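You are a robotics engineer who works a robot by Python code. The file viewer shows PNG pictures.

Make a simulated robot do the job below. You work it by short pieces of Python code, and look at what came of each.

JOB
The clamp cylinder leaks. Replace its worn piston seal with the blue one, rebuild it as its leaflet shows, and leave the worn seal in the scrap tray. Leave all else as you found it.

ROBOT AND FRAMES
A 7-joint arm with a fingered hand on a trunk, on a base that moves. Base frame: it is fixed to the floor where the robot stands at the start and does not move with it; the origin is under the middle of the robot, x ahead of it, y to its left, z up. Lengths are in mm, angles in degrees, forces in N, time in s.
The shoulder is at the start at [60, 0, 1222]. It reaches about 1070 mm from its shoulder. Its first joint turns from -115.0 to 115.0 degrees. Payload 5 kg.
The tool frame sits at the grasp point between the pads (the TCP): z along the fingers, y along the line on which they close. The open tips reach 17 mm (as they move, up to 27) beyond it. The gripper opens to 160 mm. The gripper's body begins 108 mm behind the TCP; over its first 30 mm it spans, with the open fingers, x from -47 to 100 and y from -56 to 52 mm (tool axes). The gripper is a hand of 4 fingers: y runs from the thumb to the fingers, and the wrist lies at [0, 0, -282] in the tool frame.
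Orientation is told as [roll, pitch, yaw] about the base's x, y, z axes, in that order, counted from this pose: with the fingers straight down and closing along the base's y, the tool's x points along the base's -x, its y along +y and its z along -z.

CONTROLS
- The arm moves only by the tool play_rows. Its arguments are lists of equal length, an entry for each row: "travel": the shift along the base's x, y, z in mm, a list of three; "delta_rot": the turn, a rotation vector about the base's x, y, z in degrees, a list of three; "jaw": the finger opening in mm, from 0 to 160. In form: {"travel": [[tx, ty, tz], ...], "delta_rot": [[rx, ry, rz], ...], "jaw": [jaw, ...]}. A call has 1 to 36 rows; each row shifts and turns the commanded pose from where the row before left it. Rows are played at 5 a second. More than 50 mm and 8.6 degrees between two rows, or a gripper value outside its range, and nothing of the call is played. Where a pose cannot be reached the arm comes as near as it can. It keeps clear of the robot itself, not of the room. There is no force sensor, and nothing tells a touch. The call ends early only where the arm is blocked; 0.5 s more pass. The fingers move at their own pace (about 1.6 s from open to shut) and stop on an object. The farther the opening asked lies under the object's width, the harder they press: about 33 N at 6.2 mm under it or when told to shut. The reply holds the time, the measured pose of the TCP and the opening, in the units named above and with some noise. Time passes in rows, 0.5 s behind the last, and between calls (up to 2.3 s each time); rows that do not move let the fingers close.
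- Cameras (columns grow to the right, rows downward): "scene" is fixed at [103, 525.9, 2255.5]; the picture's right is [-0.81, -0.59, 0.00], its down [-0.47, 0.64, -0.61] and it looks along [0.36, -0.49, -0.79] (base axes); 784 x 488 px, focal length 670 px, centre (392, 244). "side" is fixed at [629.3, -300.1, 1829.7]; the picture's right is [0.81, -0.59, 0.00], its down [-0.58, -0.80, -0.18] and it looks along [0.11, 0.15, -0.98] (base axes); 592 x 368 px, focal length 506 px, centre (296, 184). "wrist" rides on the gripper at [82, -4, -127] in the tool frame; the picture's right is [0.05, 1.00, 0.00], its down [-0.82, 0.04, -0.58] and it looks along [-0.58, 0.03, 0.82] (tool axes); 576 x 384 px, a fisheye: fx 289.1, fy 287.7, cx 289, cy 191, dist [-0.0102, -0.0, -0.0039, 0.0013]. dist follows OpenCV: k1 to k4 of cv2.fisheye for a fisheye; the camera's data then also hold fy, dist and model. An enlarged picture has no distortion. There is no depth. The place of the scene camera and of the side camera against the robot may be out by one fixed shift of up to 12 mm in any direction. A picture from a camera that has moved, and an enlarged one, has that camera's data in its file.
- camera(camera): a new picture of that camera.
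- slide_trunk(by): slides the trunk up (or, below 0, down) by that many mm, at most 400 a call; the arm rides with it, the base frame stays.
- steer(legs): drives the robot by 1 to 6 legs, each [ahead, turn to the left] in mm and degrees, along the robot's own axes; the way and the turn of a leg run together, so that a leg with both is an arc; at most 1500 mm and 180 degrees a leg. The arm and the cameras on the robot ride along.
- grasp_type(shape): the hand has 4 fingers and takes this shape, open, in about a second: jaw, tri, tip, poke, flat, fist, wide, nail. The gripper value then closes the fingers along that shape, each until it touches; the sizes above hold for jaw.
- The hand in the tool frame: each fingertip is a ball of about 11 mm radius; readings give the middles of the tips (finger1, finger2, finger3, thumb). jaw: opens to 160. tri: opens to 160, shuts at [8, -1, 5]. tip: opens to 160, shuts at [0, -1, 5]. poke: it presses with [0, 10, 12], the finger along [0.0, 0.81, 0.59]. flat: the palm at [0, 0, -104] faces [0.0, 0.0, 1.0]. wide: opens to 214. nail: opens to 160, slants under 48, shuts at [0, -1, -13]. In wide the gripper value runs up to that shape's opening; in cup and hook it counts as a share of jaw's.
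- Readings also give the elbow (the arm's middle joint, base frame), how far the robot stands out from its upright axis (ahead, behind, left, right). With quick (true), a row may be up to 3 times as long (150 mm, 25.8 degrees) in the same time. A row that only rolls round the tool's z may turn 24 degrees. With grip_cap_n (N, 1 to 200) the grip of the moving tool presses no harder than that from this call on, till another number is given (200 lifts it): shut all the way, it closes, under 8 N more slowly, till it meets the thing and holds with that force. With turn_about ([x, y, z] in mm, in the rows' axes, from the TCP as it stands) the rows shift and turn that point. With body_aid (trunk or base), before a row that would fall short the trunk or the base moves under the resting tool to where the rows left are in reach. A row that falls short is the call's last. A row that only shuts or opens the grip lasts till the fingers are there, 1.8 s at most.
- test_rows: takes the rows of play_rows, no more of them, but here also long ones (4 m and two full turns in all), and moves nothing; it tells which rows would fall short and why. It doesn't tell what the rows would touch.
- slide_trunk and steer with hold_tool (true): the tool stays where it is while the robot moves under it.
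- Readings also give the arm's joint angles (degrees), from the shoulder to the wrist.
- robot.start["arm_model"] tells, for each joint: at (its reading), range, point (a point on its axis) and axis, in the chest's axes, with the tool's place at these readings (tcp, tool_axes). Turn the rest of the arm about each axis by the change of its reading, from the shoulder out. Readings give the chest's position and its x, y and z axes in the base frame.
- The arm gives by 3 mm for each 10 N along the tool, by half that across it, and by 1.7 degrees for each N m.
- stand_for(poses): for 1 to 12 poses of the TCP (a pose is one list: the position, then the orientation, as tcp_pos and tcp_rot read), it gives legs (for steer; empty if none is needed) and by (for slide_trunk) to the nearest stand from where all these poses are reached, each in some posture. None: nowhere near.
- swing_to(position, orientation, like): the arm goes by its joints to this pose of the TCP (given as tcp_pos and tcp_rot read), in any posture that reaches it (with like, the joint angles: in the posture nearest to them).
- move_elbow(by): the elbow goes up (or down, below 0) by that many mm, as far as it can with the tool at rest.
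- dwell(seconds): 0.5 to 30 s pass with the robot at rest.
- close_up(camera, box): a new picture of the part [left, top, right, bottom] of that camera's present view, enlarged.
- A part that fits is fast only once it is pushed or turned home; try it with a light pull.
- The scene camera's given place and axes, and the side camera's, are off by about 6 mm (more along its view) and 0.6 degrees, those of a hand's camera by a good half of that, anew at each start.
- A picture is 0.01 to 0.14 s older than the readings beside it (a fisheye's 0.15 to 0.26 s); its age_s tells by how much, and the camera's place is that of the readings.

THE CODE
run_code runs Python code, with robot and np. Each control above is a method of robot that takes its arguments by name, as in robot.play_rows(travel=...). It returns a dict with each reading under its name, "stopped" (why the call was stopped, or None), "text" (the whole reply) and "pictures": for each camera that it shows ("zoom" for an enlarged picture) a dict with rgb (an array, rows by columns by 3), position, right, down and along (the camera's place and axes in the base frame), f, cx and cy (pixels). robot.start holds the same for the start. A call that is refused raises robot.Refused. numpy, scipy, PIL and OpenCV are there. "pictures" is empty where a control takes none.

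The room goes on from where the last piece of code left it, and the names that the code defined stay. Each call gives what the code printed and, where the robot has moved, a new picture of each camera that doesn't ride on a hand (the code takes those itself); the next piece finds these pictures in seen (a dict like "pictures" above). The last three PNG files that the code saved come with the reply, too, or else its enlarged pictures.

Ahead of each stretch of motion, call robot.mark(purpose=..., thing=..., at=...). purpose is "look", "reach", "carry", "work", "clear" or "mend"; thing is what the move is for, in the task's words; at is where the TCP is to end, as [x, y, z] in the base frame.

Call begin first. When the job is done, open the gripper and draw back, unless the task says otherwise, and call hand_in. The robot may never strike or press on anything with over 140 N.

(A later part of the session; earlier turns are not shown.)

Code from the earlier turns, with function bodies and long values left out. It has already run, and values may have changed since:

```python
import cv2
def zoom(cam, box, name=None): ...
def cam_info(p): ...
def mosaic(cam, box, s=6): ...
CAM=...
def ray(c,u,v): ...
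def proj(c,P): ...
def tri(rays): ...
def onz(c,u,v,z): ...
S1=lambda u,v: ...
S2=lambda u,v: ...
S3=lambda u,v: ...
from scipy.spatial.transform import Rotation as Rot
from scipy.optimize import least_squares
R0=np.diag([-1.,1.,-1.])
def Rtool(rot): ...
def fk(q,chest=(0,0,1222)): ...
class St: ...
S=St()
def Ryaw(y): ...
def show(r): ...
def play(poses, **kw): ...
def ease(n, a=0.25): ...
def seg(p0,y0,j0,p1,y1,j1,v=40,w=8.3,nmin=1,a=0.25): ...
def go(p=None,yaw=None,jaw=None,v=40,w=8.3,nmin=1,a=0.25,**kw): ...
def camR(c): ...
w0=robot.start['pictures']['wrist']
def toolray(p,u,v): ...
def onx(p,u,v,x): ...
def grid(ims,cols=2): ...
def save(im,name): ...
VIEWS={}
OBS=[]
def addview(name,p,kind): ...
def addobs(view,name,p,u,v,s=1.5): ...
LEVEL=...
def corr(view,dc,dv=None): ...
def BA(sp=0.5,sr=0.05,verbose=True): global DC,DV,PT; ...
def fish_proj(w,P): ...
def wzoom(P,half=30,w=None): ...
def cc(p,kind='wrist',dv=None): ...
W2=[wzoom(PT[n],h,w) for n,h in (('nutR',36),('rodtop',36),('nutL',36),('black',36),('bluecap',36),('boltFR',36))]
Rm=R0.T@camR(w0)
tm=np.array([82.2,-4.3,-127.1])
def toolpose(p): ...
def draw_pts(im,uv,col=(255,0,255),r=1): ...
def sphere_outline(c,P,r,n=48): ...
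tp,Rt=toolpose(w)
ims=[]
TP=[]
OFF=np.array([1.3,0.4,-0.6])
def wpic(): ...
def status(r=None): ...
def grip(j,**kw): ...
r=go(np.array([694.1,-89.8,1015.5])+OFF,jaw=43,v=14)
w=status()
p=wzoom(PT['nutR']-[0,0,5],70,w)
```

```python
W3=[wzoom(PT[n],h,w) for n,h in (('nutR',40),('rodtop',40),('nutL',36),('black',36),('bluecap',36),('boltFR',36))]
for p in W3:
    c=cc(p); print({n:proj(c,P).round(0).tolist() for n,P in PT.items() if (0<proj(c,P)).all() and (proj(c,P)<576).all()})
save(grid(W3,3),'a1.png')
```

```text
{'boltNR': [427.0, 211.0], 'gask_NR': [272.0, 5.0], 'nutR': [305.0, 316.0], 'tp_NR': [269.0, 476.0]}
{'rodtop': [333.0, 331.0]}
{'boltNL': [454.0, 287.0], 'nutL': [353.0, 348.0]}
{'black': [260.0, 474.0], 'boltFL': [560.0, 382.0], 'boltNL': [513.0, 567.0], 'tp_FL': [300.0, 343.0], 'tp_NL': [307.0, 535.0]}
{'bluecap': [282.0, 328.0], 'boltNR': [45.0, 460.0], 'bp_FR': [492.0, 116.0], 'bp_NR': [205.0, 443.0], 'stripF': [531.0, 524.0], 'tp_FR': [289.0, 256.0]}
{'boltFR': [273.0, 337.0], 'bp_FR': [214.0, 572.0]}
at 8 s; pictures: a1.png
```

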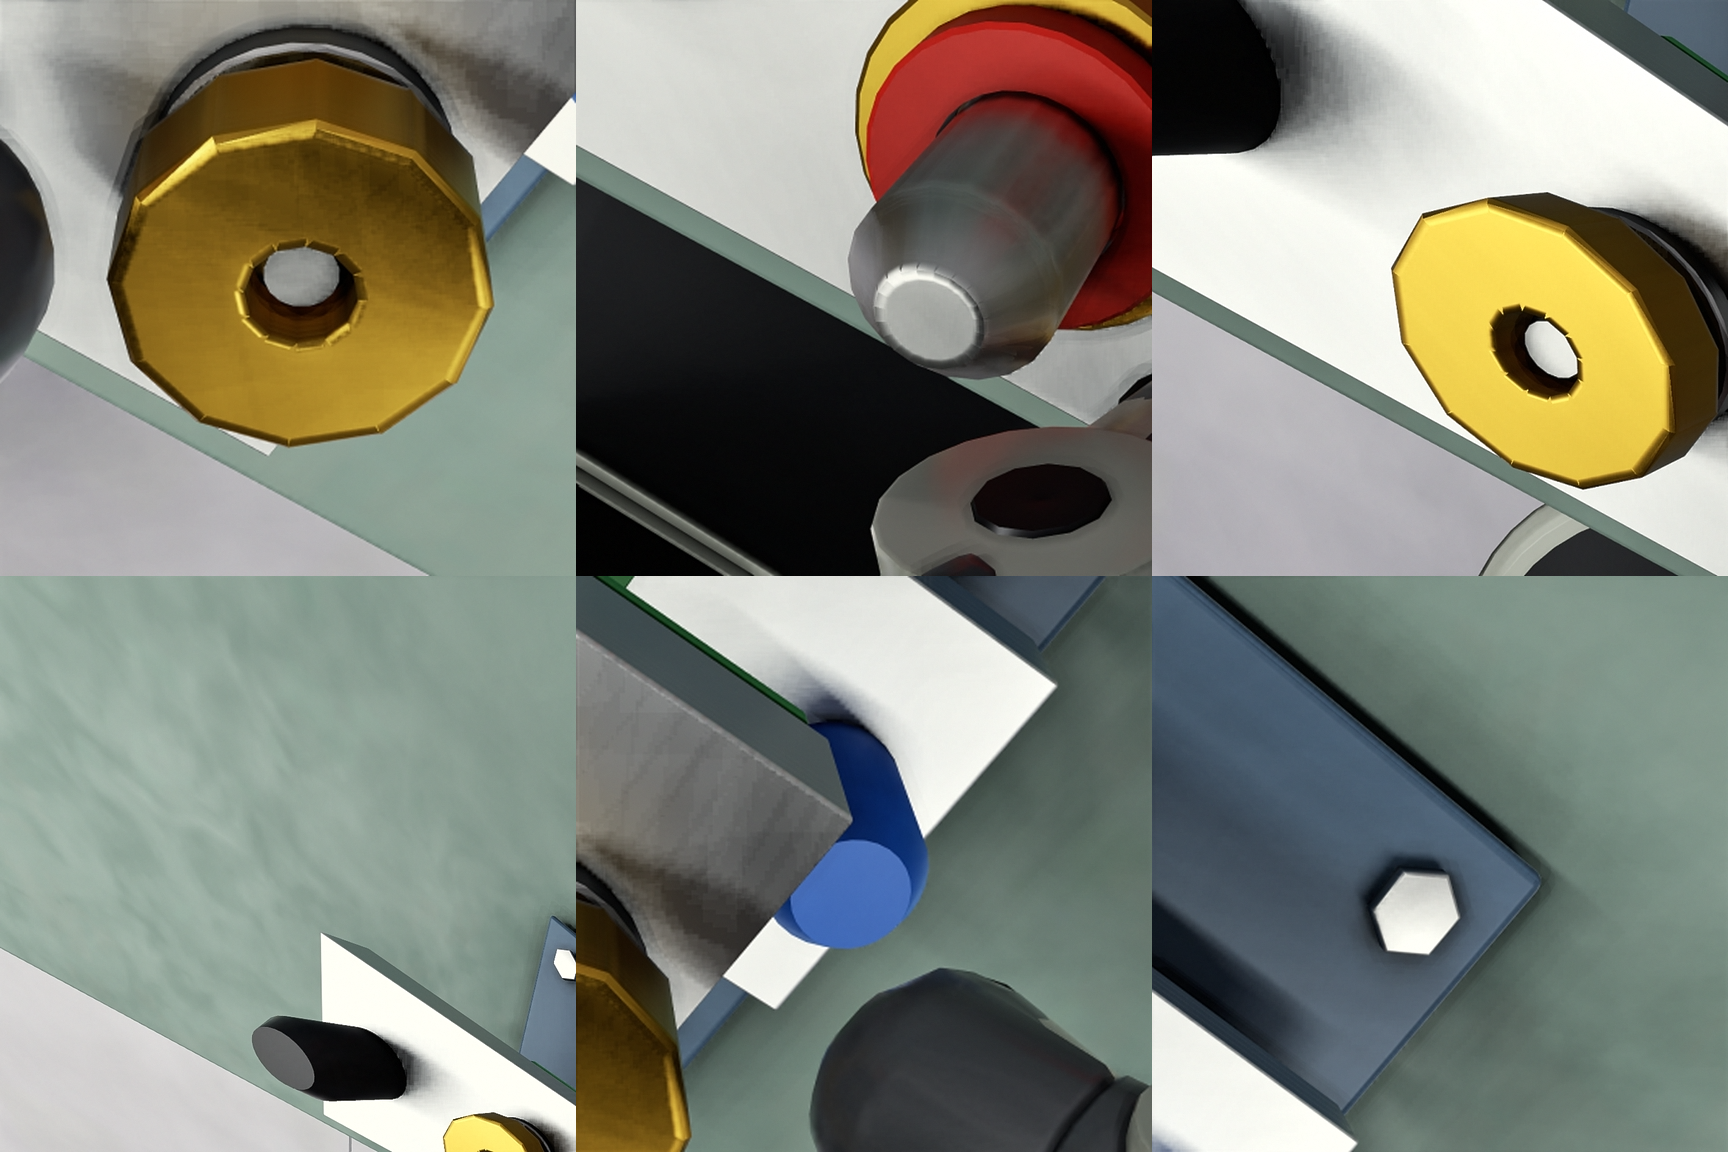

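```python
addview('w3',W3[0],'wrist')
for i,d in enumerate([{'nutR':(301,295),'tp_NR':(270,457)},{'rodtop':(353,320)},{'nutL':(384,352)},{'black':(283,482),'tp_FL':(321,357),'tp_NL':(324,538)},{'bluecap':(274,318),'bp_FR':(481,109),'bp_NR':(200,433),'tp_FR':(277,245)},{'boltFR':(264,336)}]):
    for k,a in d.items(): addobs('w3',k,W3[i],*a)
def tag(name,cmdp,cmdR,rp,rr): VIEWS[name].update(cmdp=np.array(cmdp,float),cmdR=cmdR,rp=np.array(rp,float),rR=Rtool(rr))
tag('w0',[371.8,-353.5,1156],Ryaw(0),[371.8,-352.1,1156.3],[0,0,0])
tag('w1',[590,-190,1125],Ryaw(-54),[588.7,-189.3,1125.4],[-0.1,0.3,-53.8])
tag('w2',[694.6,-92.3,1062],Ryaw(-140),[693.1,-92.7,1062.4],[-0.2,0.2,-139.9])
tag('w3',S.p,S.R,r['tcp_pos'],r['tcp_rot'])
def rv(Ra,Rb): return np.degrees(Rot.from_matrix(Ra@Rb.T).as_rotvec())
def rvm(v): return Rot.from_rotvec(np.radians(v)).as_matrix()
def BA2(verbose=True,allpts=False):
    global DC,PT,TV,MOUNT,CO
    names=sorted({o[1] for o in OBS}); wv=[k for k,v in VIEWS.items() if v['kind']=='wrist']
    P0=[]
    for n in names:
        if n in PT: P0.append(PT[n]); continue
        rs=[]
        for o in OBS:
            if o[1]==n:
                V=VIEWS[o[0]]; d=V['R']@np.array([o[2],o[3],1]); rs.append((V['pos'],d/np.linalg.norm(d)))
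        P0.append(tri(rs)[0])
    x0=np.concatenate([DC['side'],DC['scene'],DC['wrist'],np.zeros(6+6*len(wv)),np.ravel(P0)])
    def unpack(x):
        return {'side':x[:6],'scene':x[6:12],'wrist':x[12:18]},x[18:24],{k:x[24+6*i:30+6*i] for i,k in enumerate(wv)},dict(zip(names,x[24+6*len(wv):].reshape(-1,3)))
    def f(x):
        dc,co,dv,P=unpack(x); C={k:corr(k,dc[k]) for k in('side','scene')}
        mt=tm+Rm@dc['wrist'][:3]; mR=Rm@rvm(dc['wrist'][3:]); res2=[]
        for k in wv:
            V=VIEWS[k]; tp=V['cmdp']+dv[k][:3]; Rt=rvm(dv[k][3:])@V['cmdR']; C[k]=(tp+Rt@mt,Rt@mR)
            Rc=V['R']@Rm.T; pc=V['pos']-Rc@tm
            s=3 if (k=='w0' or V.get('contact')) else 1
            res2+=list((dv[k]-co)/np.array([.5,.5,.5,.12,.12,.12])/s)+list((tp-V['rp'])/0.8)+list(rv(Rt,V['rR'])/0.1)+list((tp-pc)/0.9)+list(rv(Rt,Rc)/0.1)
        res=[]
        for v,n,a,b,s in OBS:
            q=C[v][1].T@(P[n]-C[v][0]); res+=[(q[0]/q[2]-a)/s,(q[1]/q[2]-b)/s]
        for k in('side','scene'): res+=list(dc[k]/np.array([8,8,12,.6,.6,.6]))
        res+=list(dc['wrist']/np.array([2.5,2.5,3.5,.35,.35,.35]))+res2+list(co/np.array([2,2,2,.5,.5,.5]))
        for L in LEVEL:
            z=np.array([P[n][2] for n in L if n in P]); res+=list((z-z.mean())/0.3)
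        return np.array(res)
    s=least_squares(f,x0,loss='soft_l1',f_scale=2)
    DC,CO,TV,PT=unpack(s.x); MOUNT=(tm+Rm@DC['wrist'][:3],Rm@rvm(DC['wrist'][3:]))
    cov=np.linalg.inv(s.jac.T@s.jac); sd=unpack(np.sqrt(np.diag(cov)))
    if verbose:
        for k in DC: print(k,DC[k].round(2),sd[0][k].round(2))
        print('mount',MOUNT[0].round(2),'cmd offset',CO.round(2))
        for k in TV: print(k,'true-cmd',TV[k].round(2),'read-cmd',(VIEWS[k]['rp']-VIEWS[k]['cmdp']).round(1))
        for n in names:
            if allpts or n in('nutR','nutL','rodtop','blue','ped1','ped2'): print(n,PT[n].round(2),sd[3][n].round(1))
        r=s.fun[:2*len(OBS)].reshape(-1,2); print('rms',np.sqrt((r**2).mean()),[(o[0],o[1],rr.round(1)) for o,rr in zip(OBS,r) if np.abs(rr).max()>2])
BA2()
print(S.R.T@(PT['nutR']-S.p-TV['w3'][:3]))
```

```text
side [ 2.42 -0.75 -8.99  0.03 -0.11 -0.37] [2.42 2.41 4.04 0.14 0.15 0.18]
scene [ -1.06   0.5  -26.77  -0.03  -0.51   0.44] [4.59 4.37 6.62 0.14 0.16 0.19]
wrist [-1.51 -3.7  -1.96  0.45  0.01  0.01] [0.82 2.1  2.83 0.1  0.11 0.16]
mount [  86.28   -6.02 -126.57] cmd offset [-0.99 -0.56  0.46  0.14  0.11  0.11]
w0 true-cmd [-0.58  0.2  -0.03 -0.03  0.01  0.03] read-cmd [0.  1.4 0.3]
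w1 true-cmd [-1.21 -0.41  0.34  0.16  0.2   0.15] read-cmd [-1.3  0.7  0.4]
w2 true-cmd [-1.46 -0.84 -0.65  0.14  0.03  0.13] read-cmd [-1.5 -0.4  0.4]
w3 true-cmd [-0.35 -0.56  3.42  0.15  0.12  0.08] read-cmd [-0.5 -0.3  1.8]
blue [ 667.24 -258.33  860.7 ] [0.6 0.5 3.8]
nutL [ 678.31   23.53 1011.39] [0.9 1.1 3.5]
nutR [ 694.69  -86.43 1011.36] [0.6 0.7 3.5]
ped1 [ 679.15 -322.82  851.36] [0.6 0.6 3.8]
ped2 [ 689.09 -387.9   851.35] [0.8 0.8 3.8]
rodtop [ 686.17  -31.5  1031.45] [0.8 0.9 3.5]
rms 0.4459521257453536 []
[ 1.99892084 -2.93372127  6.95882608]
at 8 s; pictures: none, as the robot has not moved
```

```python
r=robot.dwell(seconds=0.5); show(r); w=status()
W4=[wzoom(PT[n],h,w) for n,h in (('nutR',40),('rodtop',40),('nutL',36),('black',36),('bluecap',36),('boltFR',36))]
for p,q in zip(W4,W3): print(p['f'],p['cx'],p['cy'],'|',q['f'],q['cx'],q['cy'])
save(grid(W4,3),'a1.png')
```

```text
t 8.6 pos [694.8, -89.6, 1016.6] rot [-0.3, 0.1, -139.9] gap 43.7 stopped None
  cmd [ 695.4  -89.4 1014.9] -140 tips [[29.9, 124.5, -13.8], [-0.3, 31.7, 5.8], [-30.2, 123.8, -14.5], [0.1, -34.9, 3.9]] q [18.1, 43.6, 15.3, 80.4, -30.8, 67.7, 31.1] chest [0.3, -1.1, 1222.1]
  cam-derived tcp [ 694.7  -91.6 1015.8] rot [-1.7000e-01 -3.0000e-02 -1.3987e+02] minus cmd [-0.7 -2.2  0.9]
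2025.2 338.4 447.9 | 2034.9 316.9 382.6
1612.9 992.8 659.0 | 1655.0 984.9 601.4
1033.2 1190.3 895.2 | 1080.8 1203.9 871.4
361.1 774.2 774.2 | 353.7 758.4 758.4
2145.1 -48.9 680.1 | 2148.8 -72.0 641.7
1768.1 -237.2 1031.3 | 1785.6 -254.1 1009.0
at 9 s; pictures: scene, side, a1.png
```

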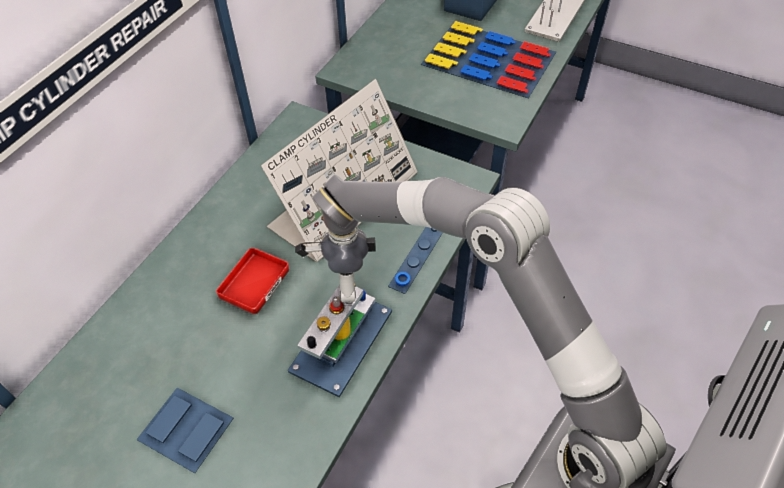

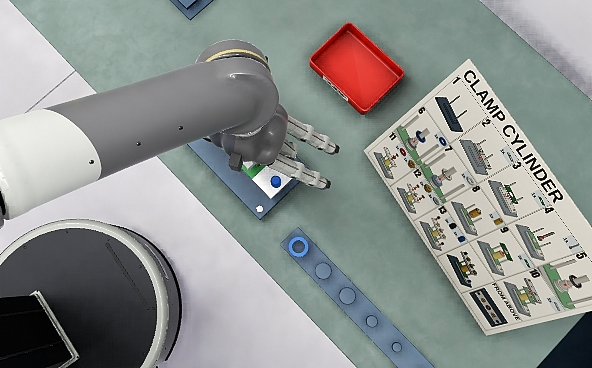

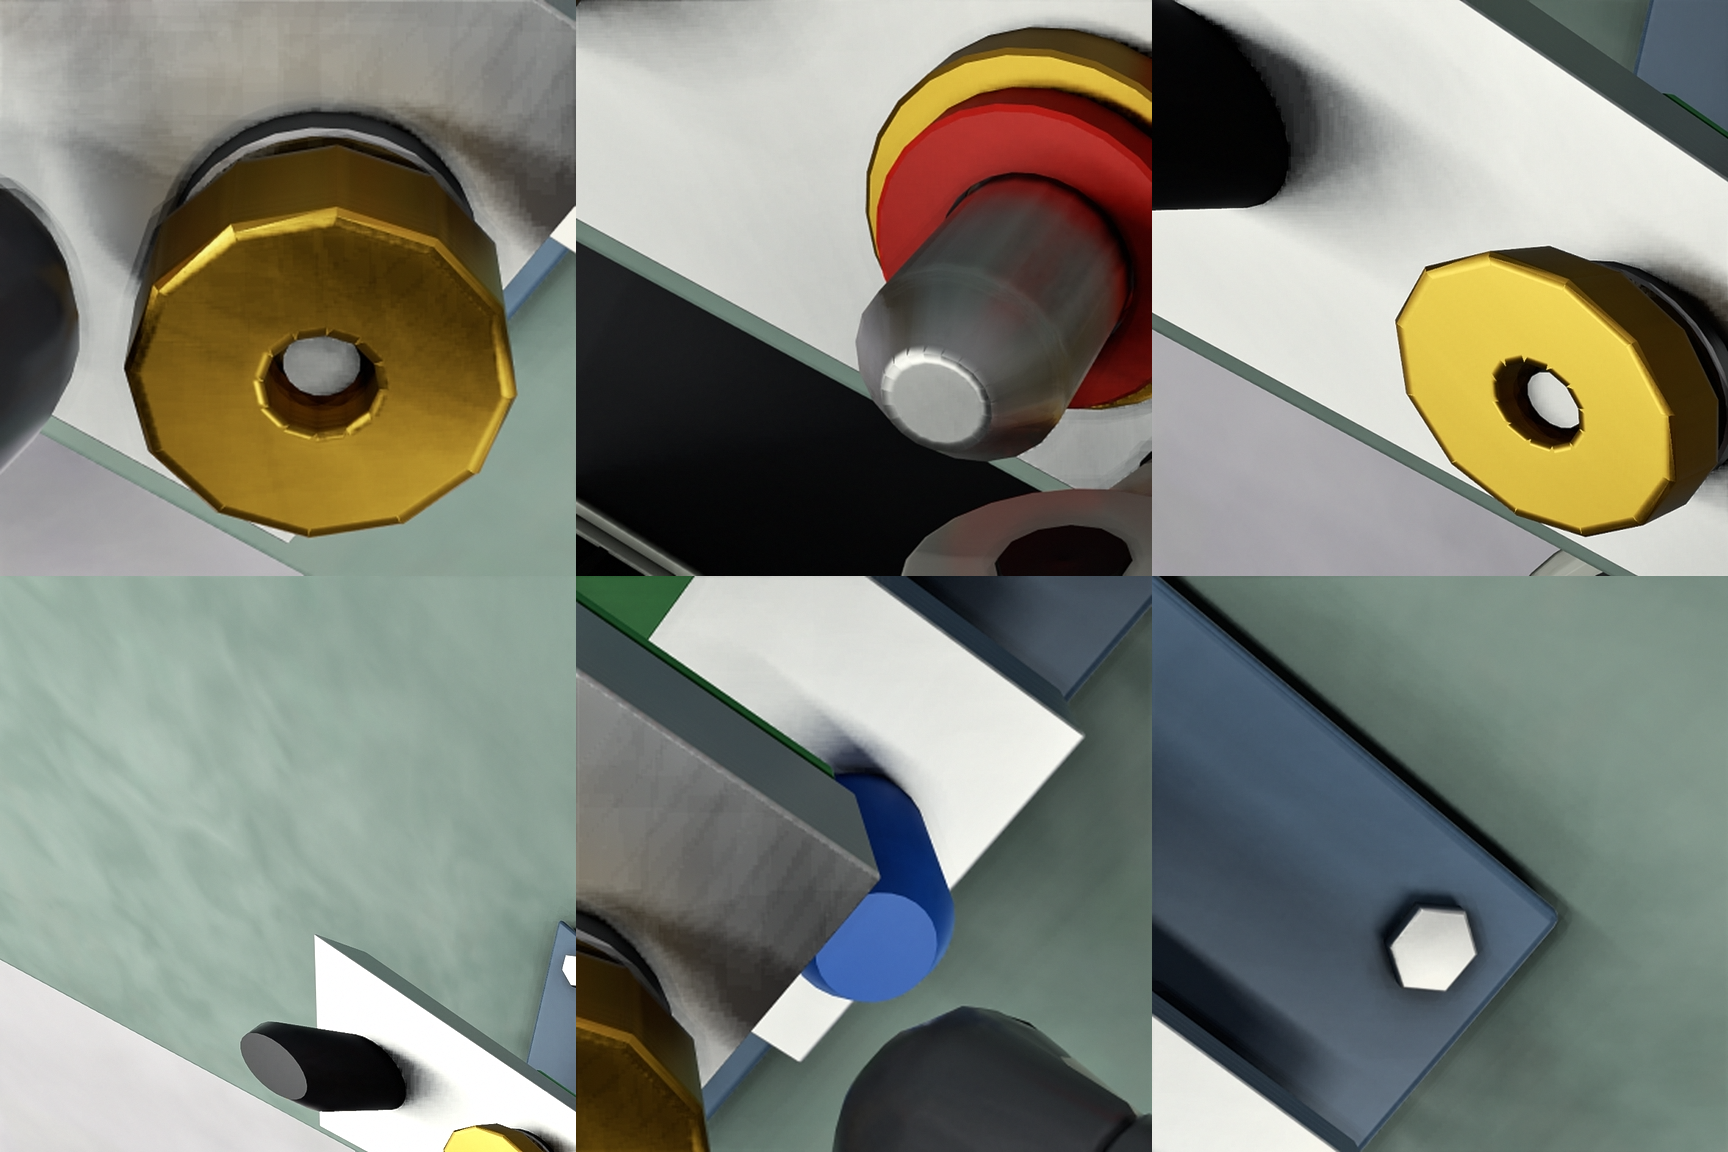

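```python
addview('w4',W4[0],'wrist'); tag('w4',S.p,S.R,r['tcp_pos'],r['tcp_rot'])
for i,d in enumerate([{'nutR':(321,384),'tp_NR':(291,543)},{'rodtop':(360,401)},{'nutL':(386,403)},{'black':(274,490),'tp_FL':(315,359),'tp_NL':(317,545)},{'bluecap':(300,371),'bp_FR':(508,160),'bp_NR':(225,486),'tp_FR':(304,302)},{'boltFR':(281,373)}]):
    for k,a in d.items(): addobs('w4',k,W4[i],*a)
def lag(name,dp,dyaw,fr):
    V=VIEWS[name]; d=-np.array(dp)*fr; Rz=rvm([0,0,-dyaw*fr])
    V['pos']=V['cmdp']+d+Rz@(V['pos']-V['cmdp']); V['R']=Rz@V['R']
    V['cmdp']=V['cmdp']+d; V['cmdR']=Rz@V['cmdR']; V['rp']=V['rp']+d; V['rR']=Rz@V['rR']; V['contact']=True
lag('w1',[218.2,163.5,-31],-54,0.0329*0.6); lag('w2',[104.6,97.7,-63],-86,0.0136*0.6); lag('w3',[0.8,2.9,-47.1],0,0.1067*0.6)
BA2()
print(S.R.T@(PT['nutR']-S.p-TV['w4'][:3]))
```

```text
side [ 5.97  3.73 -0.67  0.09 -0.29 -0.36] [2.5  2.43 3.72 0.14 0.16 0.21]
scene [ 3.16 -6.35 -7.85 -0.18 -0.56  0.43] [4.83 4.43 6.03 0.15 0.17 0.21]
wrist [ 2.05  0.45  2.03  0.64 -0.35  0.28] [0.93 1.85 2.56 0.11 0.12 0.17]
mount [  80.77   -2.17 -125.7 ] cmd offset [-0.82 -0.93  1.23  0.17  0.07  0.17]
w0 true-cmd [-0.72 -0.21  0.09 -0.11  0.    0.12] read-cmd [0.  1.4 0.3]
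w1 true-cmd [-0.9   0.12  0.23  0.23  0.21 -0.36] read-cmd [-1.3  0.7  0.4]
w2 true-cmd [-0.99 -0.56 -0.07  0.11  0.07 -0.22] read-cmd [-1.5 -0.4  0.4]
w3 true-cmd [-0.74 -0.86  2.13  0.14  0.11  0.24] read-cmd [-0.5 -0.3  1.8]
w4 true-cmd [-0.86 -1.23  1.58  0.21  0.06  0.27] read-cmd [-0.6 -0.2  1.7]
blue [ 665.76 -260.6   865.27] [0.6 0.5 3.3]
nutL [ 677.04   17.03 1013.76] [1.  1.1 3.1]
nutR [ 693.13  -91.55 1013.85] [0.7 0.7 3.1]
ped1 [ 677.83 -324.51  855.06] [0.7 0.6 3.4]
ped2 [ 687.66 -388.66  855.05] [0.8 0.8 3.4]
rodtop [ 684.82  -37.47 1033.67] [0.9 0.9 3. ]
rms 0.5834903421970716 [('scene', 'tp_NL', array([-2.3, -0.3])), ('w4', 'tp_NL', array([1.4, 3.3]))]
[-1.67860309 -0.20759158  2.63102781]
at 9 s; pictures: none, as the robot has not moved
```

```python
def circle(c,r,n=48,R=np.eye(3)):
    t=np.linspace(0,2*np.pi,n,endpoint=False); return np.array(c)+r*(np.outer(np.cos(t),R[:,0])+np.outer(np.sin(t),R[:,1]))
def fzoom(cam,P,half=(65,40)):
    u,v=proj(CAM[cam],P); H,W=(488,784) if cam=='scene' else (368,592)
    l=int(np.clip(u-half[0],0,W-2*half[0]));t=int(np.clip(v-half[1],0,H-2*half[1]))
    return zoom(cam,[l,t,l+2*half[0],t+2*half[1]])
p=fzoom('scene',PT['nutR'],(40,25)); c=cc(p,'scene'); im=cv2.resize(p['rgb'],None,fx=2,fy=2,interpolation=cv2.INTER_CUBIC)
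P2=lambda P:proj(c,P)*2+0.5
draw_pts(im,P2(circle(PT['nutR'],15.3)),r=1.5); draw_pts(im,P2(PT['rodtop']),r=2)
tp=S.p+TV['w4'][:3]
for q in ([0,-35,4],[0,-46,-19],[14,-46,-19],[-14,-46,-19],[0,-66,-55],[15,-66,-55],[-15,-66,-55],[0,-50,-108]): draw_pts(im,P2(tp+S.R@np.array(q)),(0,255,0),3)
save(im,'a1.png'); print(p['f'])
```

```text
6543.0
at 9 s; pictures: a1.png
```

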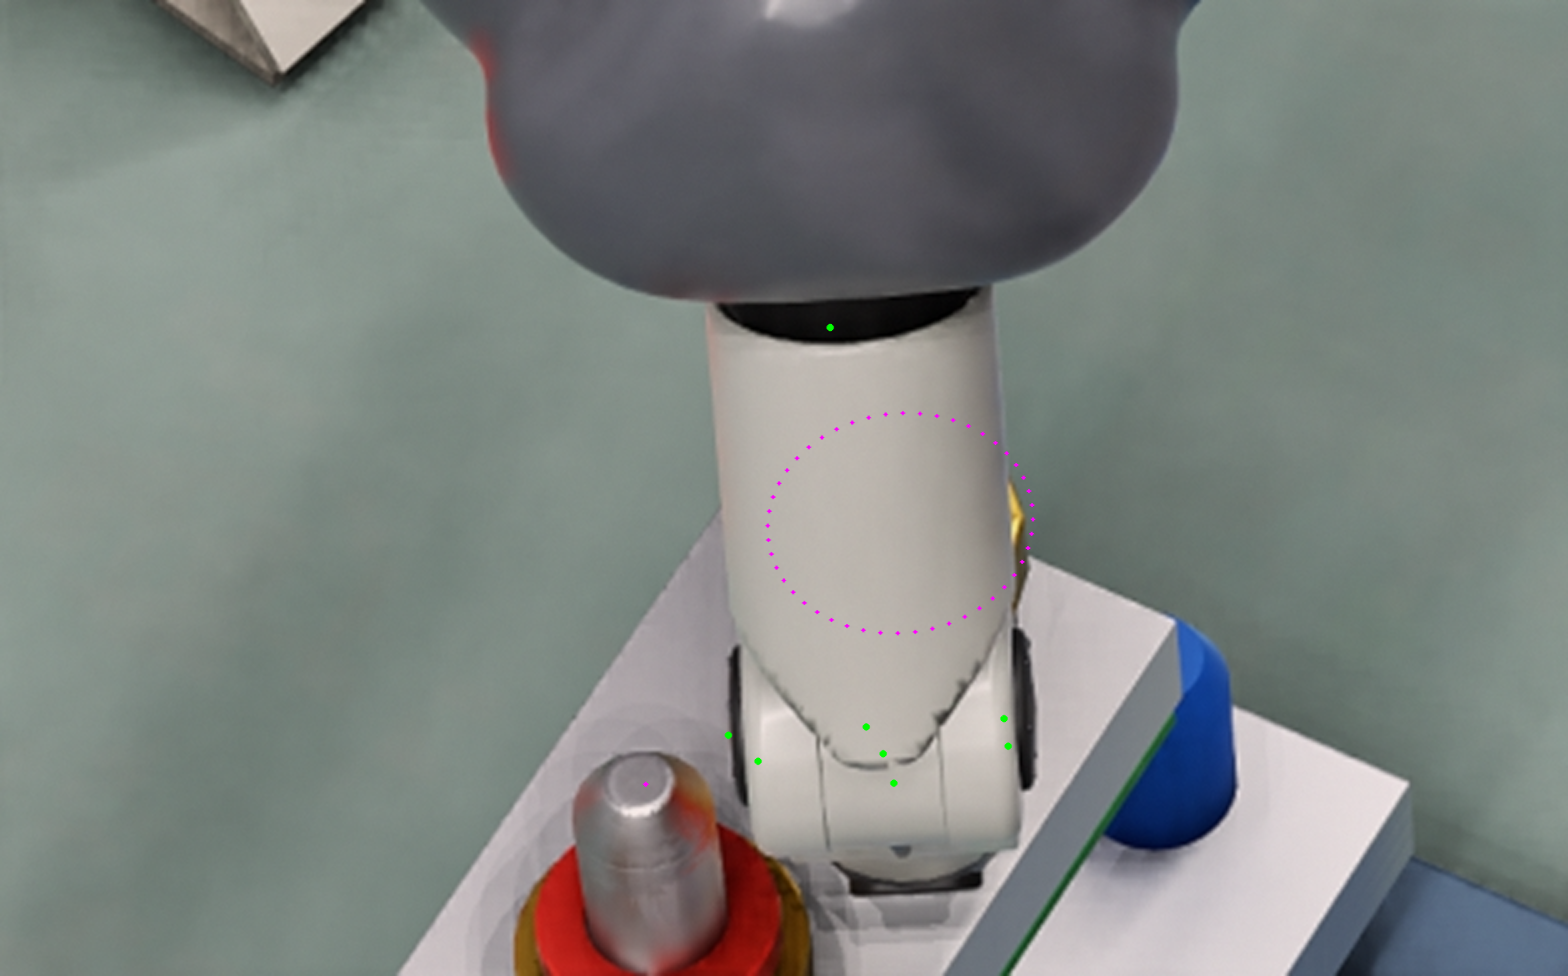

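```python
def settle(n=2): return [(S.p,S.R,S.jaw)]*n
robot.mark(purpose='reach',thing='right nut of the clamp cylinder',at=[694,-87,1014])
p1=S.p+np.array([-0.9,2.3,-0.7])
r=play([(p1,S.R,40),(p1,S.R,0),(p1,S.R,0)]); show(r); w=status()
p=wzoom(PT['nutR']-[0,0,5],70,w); save(p,'a1.png'); print(p['f'],p['cx'],p['cy'])
```

```text
t 10.0 pos [695.9, -86.0, 1015.4] rot [-0.1, 0.1, -140.0] gap 31.0 stopped None
  cmd [ 694.5  -87.1 1014.2] -140 tips [[30.0, 98.6, 2.0], [-0.2, 20.3, 3.5], [-30.7, 99.7, 1.8], [-0.5, -24.5, 1.6]] q [17.8, 43.5, 15.2, 80.9, -30.7, 67.2, 31.7] chest [0.3, -1.2, 1222.1]
  cam-derived tcp [ 693.9  -87.5 1016.4] rot [-2.0000e-02 -1.1000e-01 -1.3991e+02] minus cmd [-0.6 -0.4  2.2]
1128.9 270.6 347.8
at 10 s; pictures: scene, side, a1.png
```

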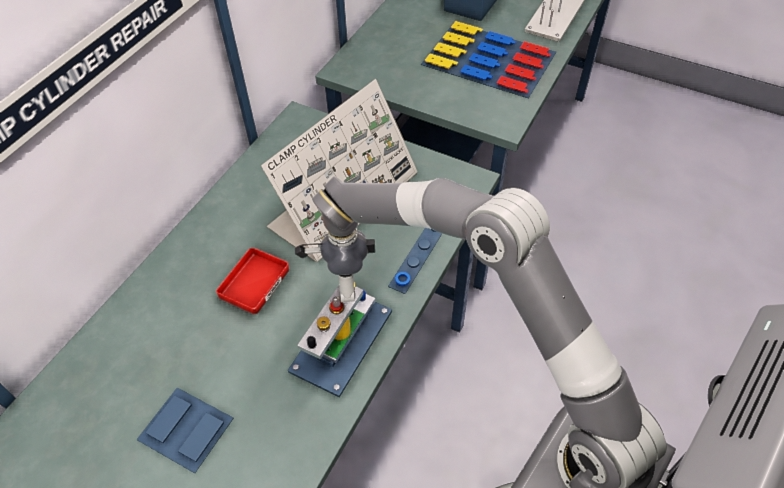

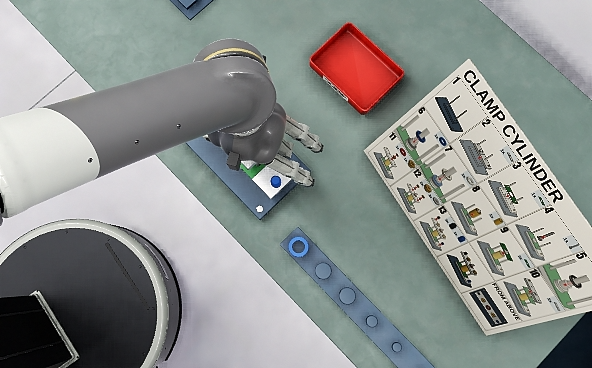

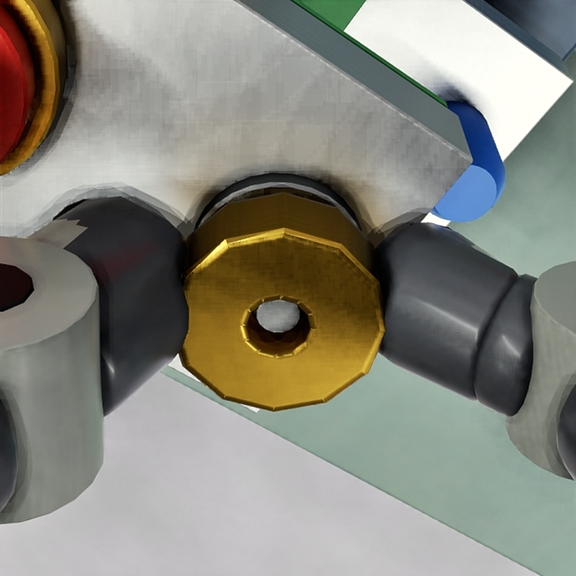

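```python
def roll(yaw,jaw=None,dz=0,w=12,ns=0,**kw):
    jaw=S.jaw if jaw is None else jaw
    n=int(np.ceil(abs(yaw-S.yaw)/w/0.8)); ps=[(S.p+np.array([0,0,dz*s]),Ryaw(S.yaw+(yaw-S.yaw)*s),jaw) for s in ease(n,0.2)]
    r=play(ps+[ps[-1]]*ns,**kw); S.yaw=yaw; show(r); return r
robot.mark(purpose='work',thing='right nut of the clamp cylinder',at=[694,-87,1014])
r=roll(-80,jaw=23,w=12,ns=2); w=status()
p=wzoom(PT['nutR']-[0,0,5],70,w); save(p,'a1.png'); print(p['f'],p['cx'],p['cy'])
save(fzoom('scene',PT['nutR']),'a2.png')
```

```text
t 11.9 pos [695.6, -85.5, 1015.8] rot [0.2, -0.1, -79.8] gap 30.2 stopped None
  cmd [ 694.5  -87.1 1014.2] -80 tips [[29.8, 94.2, 3.3], [-0.2, 20.3, 3.5], [-30.1, 94.0, 3.8], [-0.5, -24.5, 1.6]] q [25.3, 45.3, 27.0, 81.2, -41.1, 68.7, -22.6] chest [0.2, -1.0, 1222.3]
  cam-derived tcp [ 695.3  -87.3 1015.7] rot [  0.22  -0.1  -79.78] minus cmd [ 0.8 -0.2  1.5]
1128.9 313.4 343.5
at 12 s; pictures: scene, side, a1.png, a2.png
```

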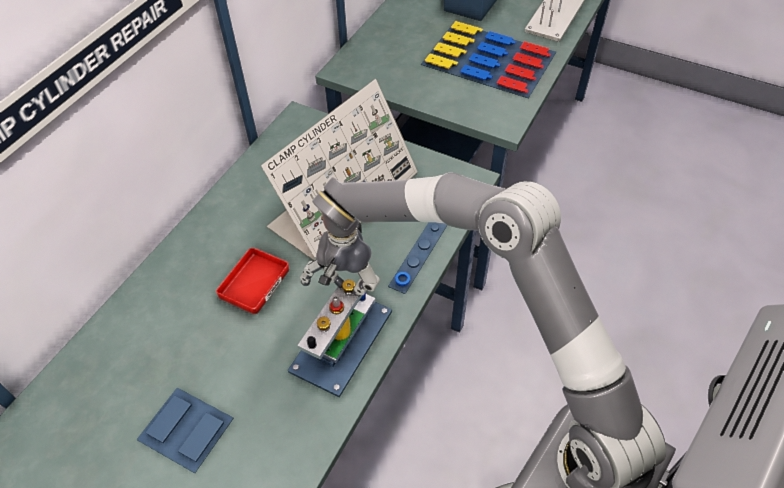

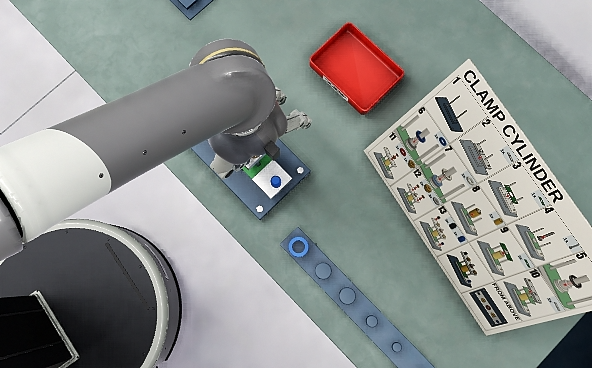

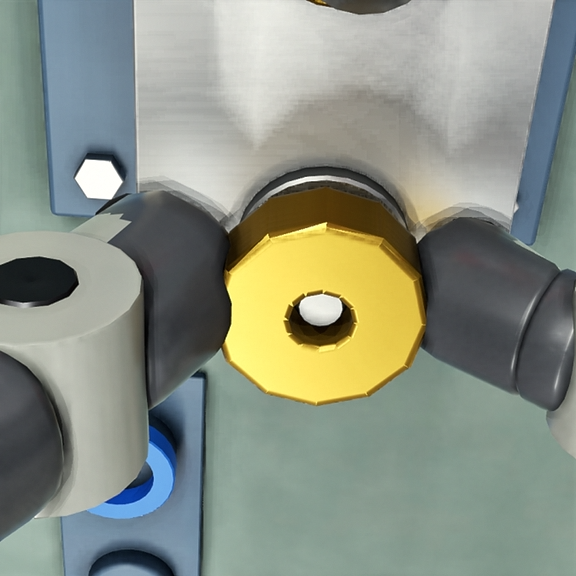

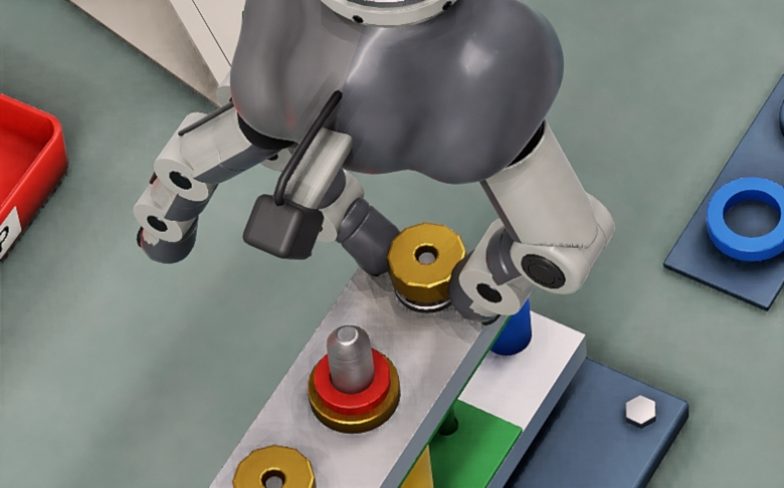

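```python
W5=[wzoom(PT[n],h,w) for n,h in (('nutR',40),('rodtop',40),('boltNR',30),('ped2',40),('ped4',40),('boltFL',36))]
for p in W5:
    c=cc(p); print({n:proj(c,P).round(0).tolist() for n,P in PT.items() if (0<proj(c,P)).all() and (proj(c,P)<576).all()})
save(grid(W5,3),'a1.png')
SC5=fzoom('scene',PT['nutR']+[20,0,20],(55,34)); c=cc(SC5,'scene'); im=cv2.resize(SC5['rgb'],None,fx=2,fy=2,interpolation=cv2.INTER_CUBIC)
P2=lambda P:proj(c,P)*2+0.5
draw_pts(im,P2(circle(PT['nutR'],15.)),r=1.5); draw_pts(im,P2(PT['rodtop']),r=2)
tp=S.p+np.array([0.5,0.3,1.4]); r5=r
for k,rad in ((0,11),(1,11),(3,13)):
    P=tp+S.R@np.array(r['fingertips'][k]); draw_pts(im,P2(sphere_outline(c,P,rad)),(0,255,0),1.5); draw_pts(im,P2(P),(0,255,0),2)
draw_pts(im,P2(tp+S.R@tm),(255,255,0),3)
save(im,'a2.png'); save(w,'a3.png')
```

```text
{'bluecap': [271.0, 219.0], 'bp_FR': [462.0, 216.0], 'bp_NR': [75.0, 191.0], 'nutR': [277.0, 311.0], 'stripF': [109.0, 414.0]}
{'gask_NR': [40.0, 490.0], 'rodtop': [263.0, 312.0]}
{'boltNR': [299.0, 319.0], 'bp_NR': [469.0, 462.0], 'gask_NR': [467.0, 99.0], 'tp_NR': [343.0, 574.0]}
{'ped1': [302.0, 115.0], 'ped2': [309.0, 294.0], 'ped3': [314.0, 444.0], 'ped4': [319.0, 575.0]}
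{'ped2': [310.0, 35.0], 'ped3': [314.0, 167.0], 'ped4': [319.0, 283.0], 'ped5': [323.0, 383.0]}
{}
at 12 s; pictures: a1.png, a2.png, a3.png
```

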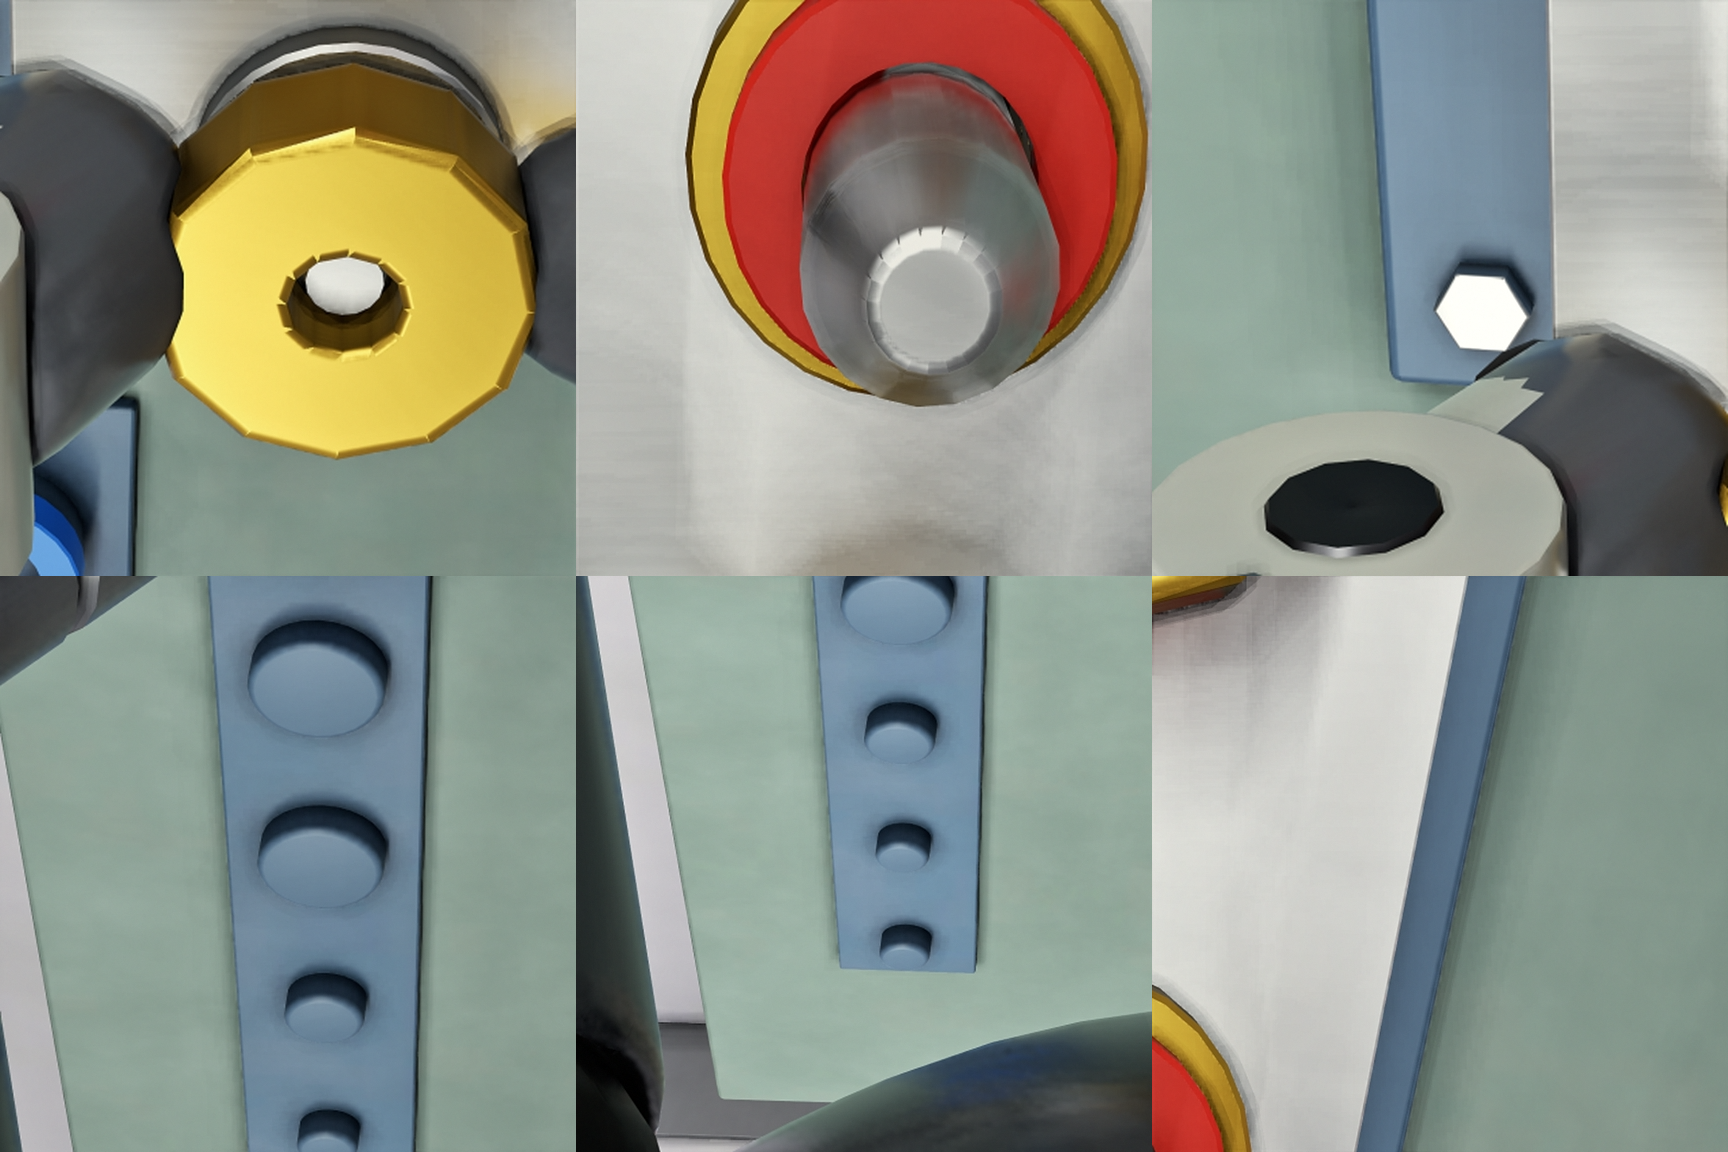

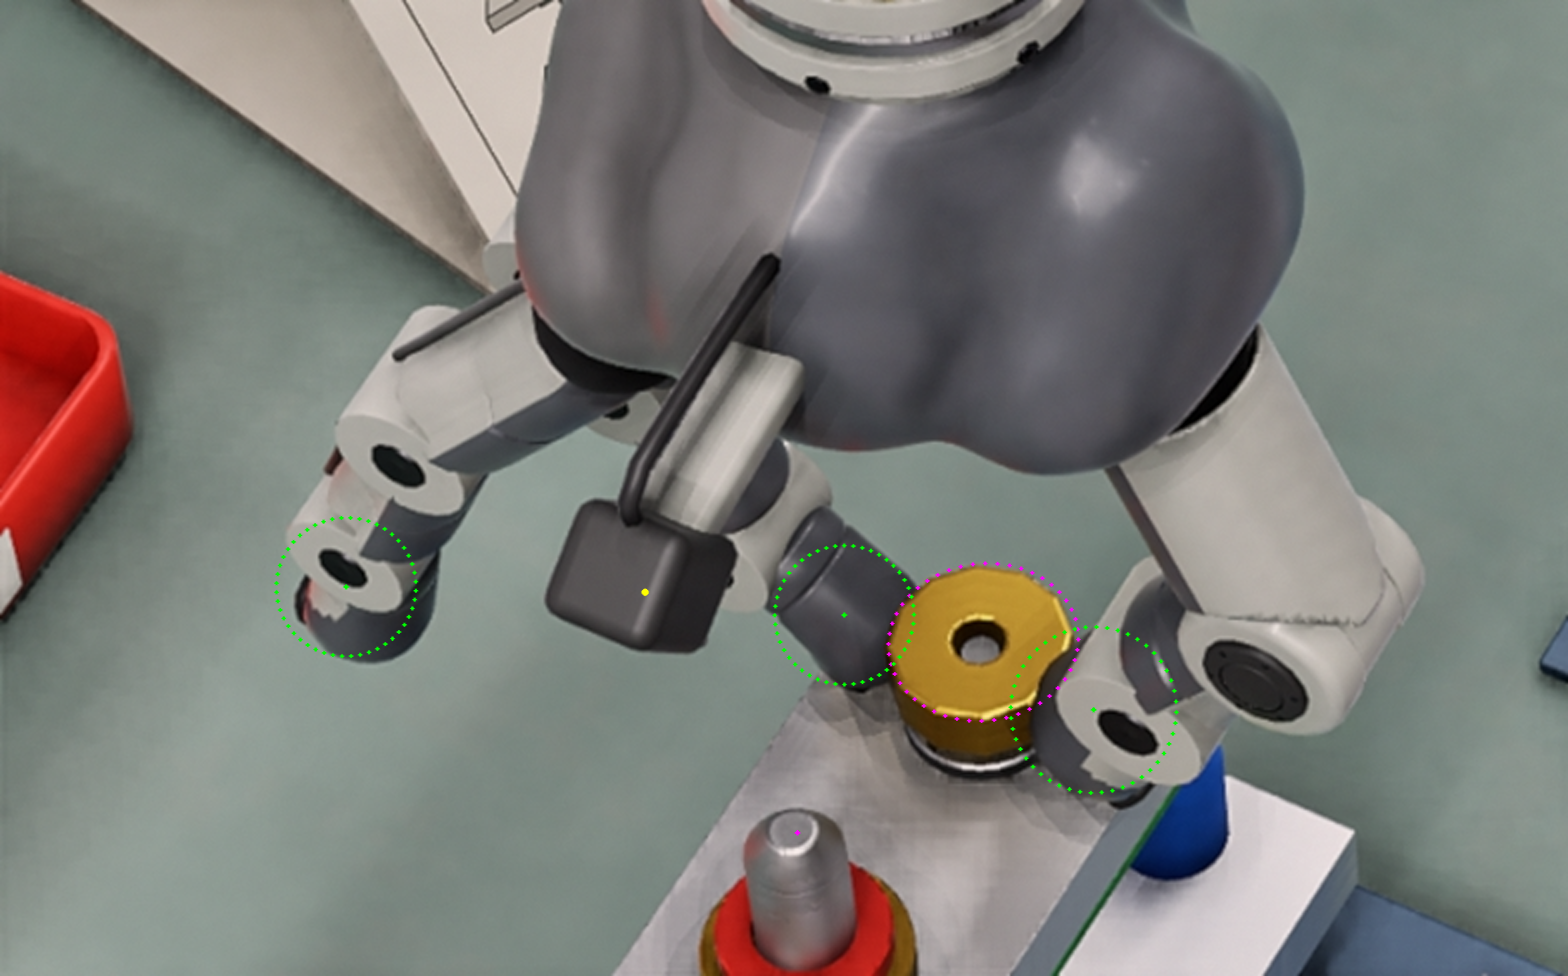

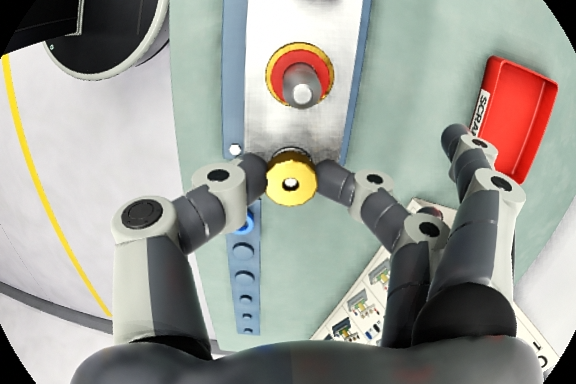

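```python
addview('w5',W5[0],'wrist'); tag('w5',S.p,S.R,r['tcp_pos'],r['tcp_rot']); VIEWS['w5']['contact']=True
for i,d in enumerate([{},{'rodtop':(357,303)},{'boltNR':(329,311)},{'ped1':(318,114),'ped2':(322,290),'ped3':(325,439)},{'ped4':(327,278),'ped5':(329,376)}]):
    for k,a in d.items(): addobs('w5',k,W5[i],*a)
# undo fixed lag, make it a free parameter
def unlag(name,dp,dyaw,fr):
    V=VIEWS[name]; d=-np.array(dp)*fr; Rz=rvm([0,0,dyaw*fr])
    V['pos']=V['cmdp']-d+Rz@(V['pos']-V['cmdp']); V['R']=Rz@V['R']
    V['cmdp']=V['cmdp']-d; V['cmdR']=Rz@V['cmdR']; V['rp']=V['rp']-d; V['rR']=Rz@V['rR']; V['contact']=False
    V['step']=np.array(list(dp)+[0,0,dyaw])*fr/0.6
unlag('w1',[218.2,163.5,-31],-54,0.0329*0.6); unlag('w2',[104.6,97.7,-63],-86,0.0136*0.6); unlag('w3',[0.8,2.9,-47.1],0,0.1067*0.6)
def BA3(verbose=True,allpts=False):
    global DC,PT,TV,MOUNT,CO
    names=sorted({o[1] for o in OBS}); wv=[k for k,v in VIEWS.items() if v['kind']=='wrist']
    P0=[]
    for n in names:
        if n in PT: P0.append(PT[n]); continue
        rs=[]
        for o in OBS:
            if o[1]==n:
                V=VIEWS[o[0]]; d=V['R']@np.array([o[2],o[3],1]); rs.append((V['pos'],d/np.linalg.norm(d)))
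        P0.append(tri(rs)[0])
    x0=np.concatenate([DC['side'],DC['scene'],DC['wrist'],np.zeros(6+7*len(wv)),np.ravel(P0)])
    def unpack(x):
        return {'side':x[:6],'scene':x[6:12],'wrist':x[12:18]},x[18:24],{k:x[24+7*i:31+7*i] for i,k in enumerate(wv)},dict(zip(names,x[24+7*len(wv):].reshape(-1,3)))
    def f(x):
        dc,co,dv,P=unpack(x); C={k:corr(k,dc[k]) for k in('side','scene')}
        mt=tm+Rm@dc['wrist'][:3]; mR=Rm@rvm(dc['wrist'][3:]); res2=[]
        for k in wv:
            V=VIEWS[k]; tp=V['cmdp']+dv[k][:3]; Rt=rvm(dv[k][3:6])@V['cmdR']
            st=-V.get('step',np.zeros(6))*dv[k][6]; Rl=rvm(st[3:])@Rt
            C[k]=(tp+st[:3]+Rl@mt,Rl@mR)
            Rc=V['R']@Rm.T; pc=V['pos']-Rc@tm
            s=3 if (k=='w0' or V.get('contact')) else 1
            res2+=list((dv[k][:6]-co)/np.array([.5,.5,.5,.12,.12,.12])/s)+list((tp-V['rp'])/0.8)+list(rv(Rt,V['rR'])/0.1)+list((tp-pc)/0.9)+list(rv(Rt,Rc)/0.1)+[(dv[k][6]-0.4)/0.4]
        res=[]
        for v,n,a,b,s in OBS:
            q=C[v][1].T@(P[n]-C[v][0]); res+=[(q[0]/q[2]-a)/s,(q[1]/q[2]-b)/s]
        for k in('side','scene'): res+=list(dc[k]/np.array([8,8,12,.6,.6,.6]))
        res+=list(dc['wrist']/np.array([2.5,2.5,3.5,.35,.35,.35]))+res2+list(co/np.array([2,2,2,.5,.5,.5]))
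        for L in LEVEL:
            z=np.array([P[n][2] for n in L if n in P]); res+=list((z-z.mean())/0.3)
        return np.array(res)
    s=least_squares(f,x0,loss='soft_l1',f_scale=2)
    DC,CO,TV,PT=unpack(s.x); MOUNT=(tm+Rm@DC['wrist'][:3],Rm@rvm(DC['wrist'][3:]))
    cov=np.linalg.inv(s.jac.T@s.jac); sd=unpack(np.sqrt(np.diag(cov)))
    if verbose:
        for k in DC: print(k,DC[k].round(2),sd[0][k].round(2))
        print('mount',MOUNT[0].round(2),'cmd offset',CO.round(2))
        for k in TV: print(k,'true-cmd',TV[k].round(2),'read-cmd',(VIEWS[k]['rp']-VIEWS[k]['cmdp']).round(1))
        for n in names:
            if allpts or n in('nutR','nutL','rodtop','blue','ped1','ped2'): print(n,PT[n].round(2),sd[3][n].round(1))
        r=s.fun[:2*len(OBS)].reshape(-1,2); print('rms',np.sqrt((r**2).mean()),[(o[0],o[1],rr.round(1)) for o,rr in zip(OBS,r) if np.abs(rr).max()>2])
BA3()
for k in('w4','w5'): V=VIEWS[k]; print((rvm(TV[k][3:6])@V['cmdR']).T@(PT['nutR']-V['cmdp']-TV[k][:3]))
```

```text
side [ 2.62 -1.27 -7.79  0.02 -0.14 -0.48] [2.36 2.38 3.67 0.14 0.15 0.16]
scene [-3.800e-01  8.200e-01 -2.092e+01  2.000e-02 -5.400e-01  3.600e-01] [4.28 4.17 5.47 0.13 0.15 0.18]
wrist [-1.66 -3.22 -1.85  0.36  0.06 -0.02] [0.67 1.98 2.71 0.08 0.1  0.14]
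mount [  85.8    -6.15 -126.76] cmd offset [-0.79 -0.51  1.    0.16  0.1   0.12]
w0 true-cmd [-0.23  0.36  0.27 -0.02 -0.03  0.05  0.4 ] read-cmd [0.  1.4 0.3]
w1 true-cmd [-1.24 -0.14  1.04  0.19  0.21  0.17  0.01] read-cmd [-1.3  0.7  0.4]
w2 true-cmd [-1.36 -0.76  0.45  0.14  0.04  0.08  0.11] read-cmd [-1.5 -0.4  0.4]
w3 true-cmd [-0.37 -0.46  1.25  0.15  0.13  0.11  0.73] read-cmd [-0.5 -0.3  1.8]
w4 true-cmd [-0.49 -0.88  1.31  0.22  0.09  0.15  0.4 ] read-cmd [-0.6 -0.2  1.7]
w5 true-cmd [ 0.39  0.01  1.29 -0.06 -0.21  0.15  0.4 ] read-cmd [1.1 1.6 1.6]
blue [ 667.34 -258.03  863.66] [0.5 0.5 3.5]
nutL [ 677.8    22.69 1013.53] [0.7 0.8 3.4]
nutR [ 694.28  -86.78 1013.53] [0.5 0.6 3.4]
ped1 [ 679.48 -322.44  854.46] [0.6 0.6 3.6]
ped2 [ 689.41 -387.11  854.35] [0.7 0.7 3.6]
rodtop [ 685.71  -32.04 1033.45] [0.6 0.7 3.3]
rms 0.4957274096389483 [('w4', 'tp_NL', array([1.2, 2.7]))]
[ 1.77122819 -3.06785757  2.68800506]
[ 0.41759814 -0.55497981  1.95823168]
at 12 s; pictures: none, as the robot has not moved
```

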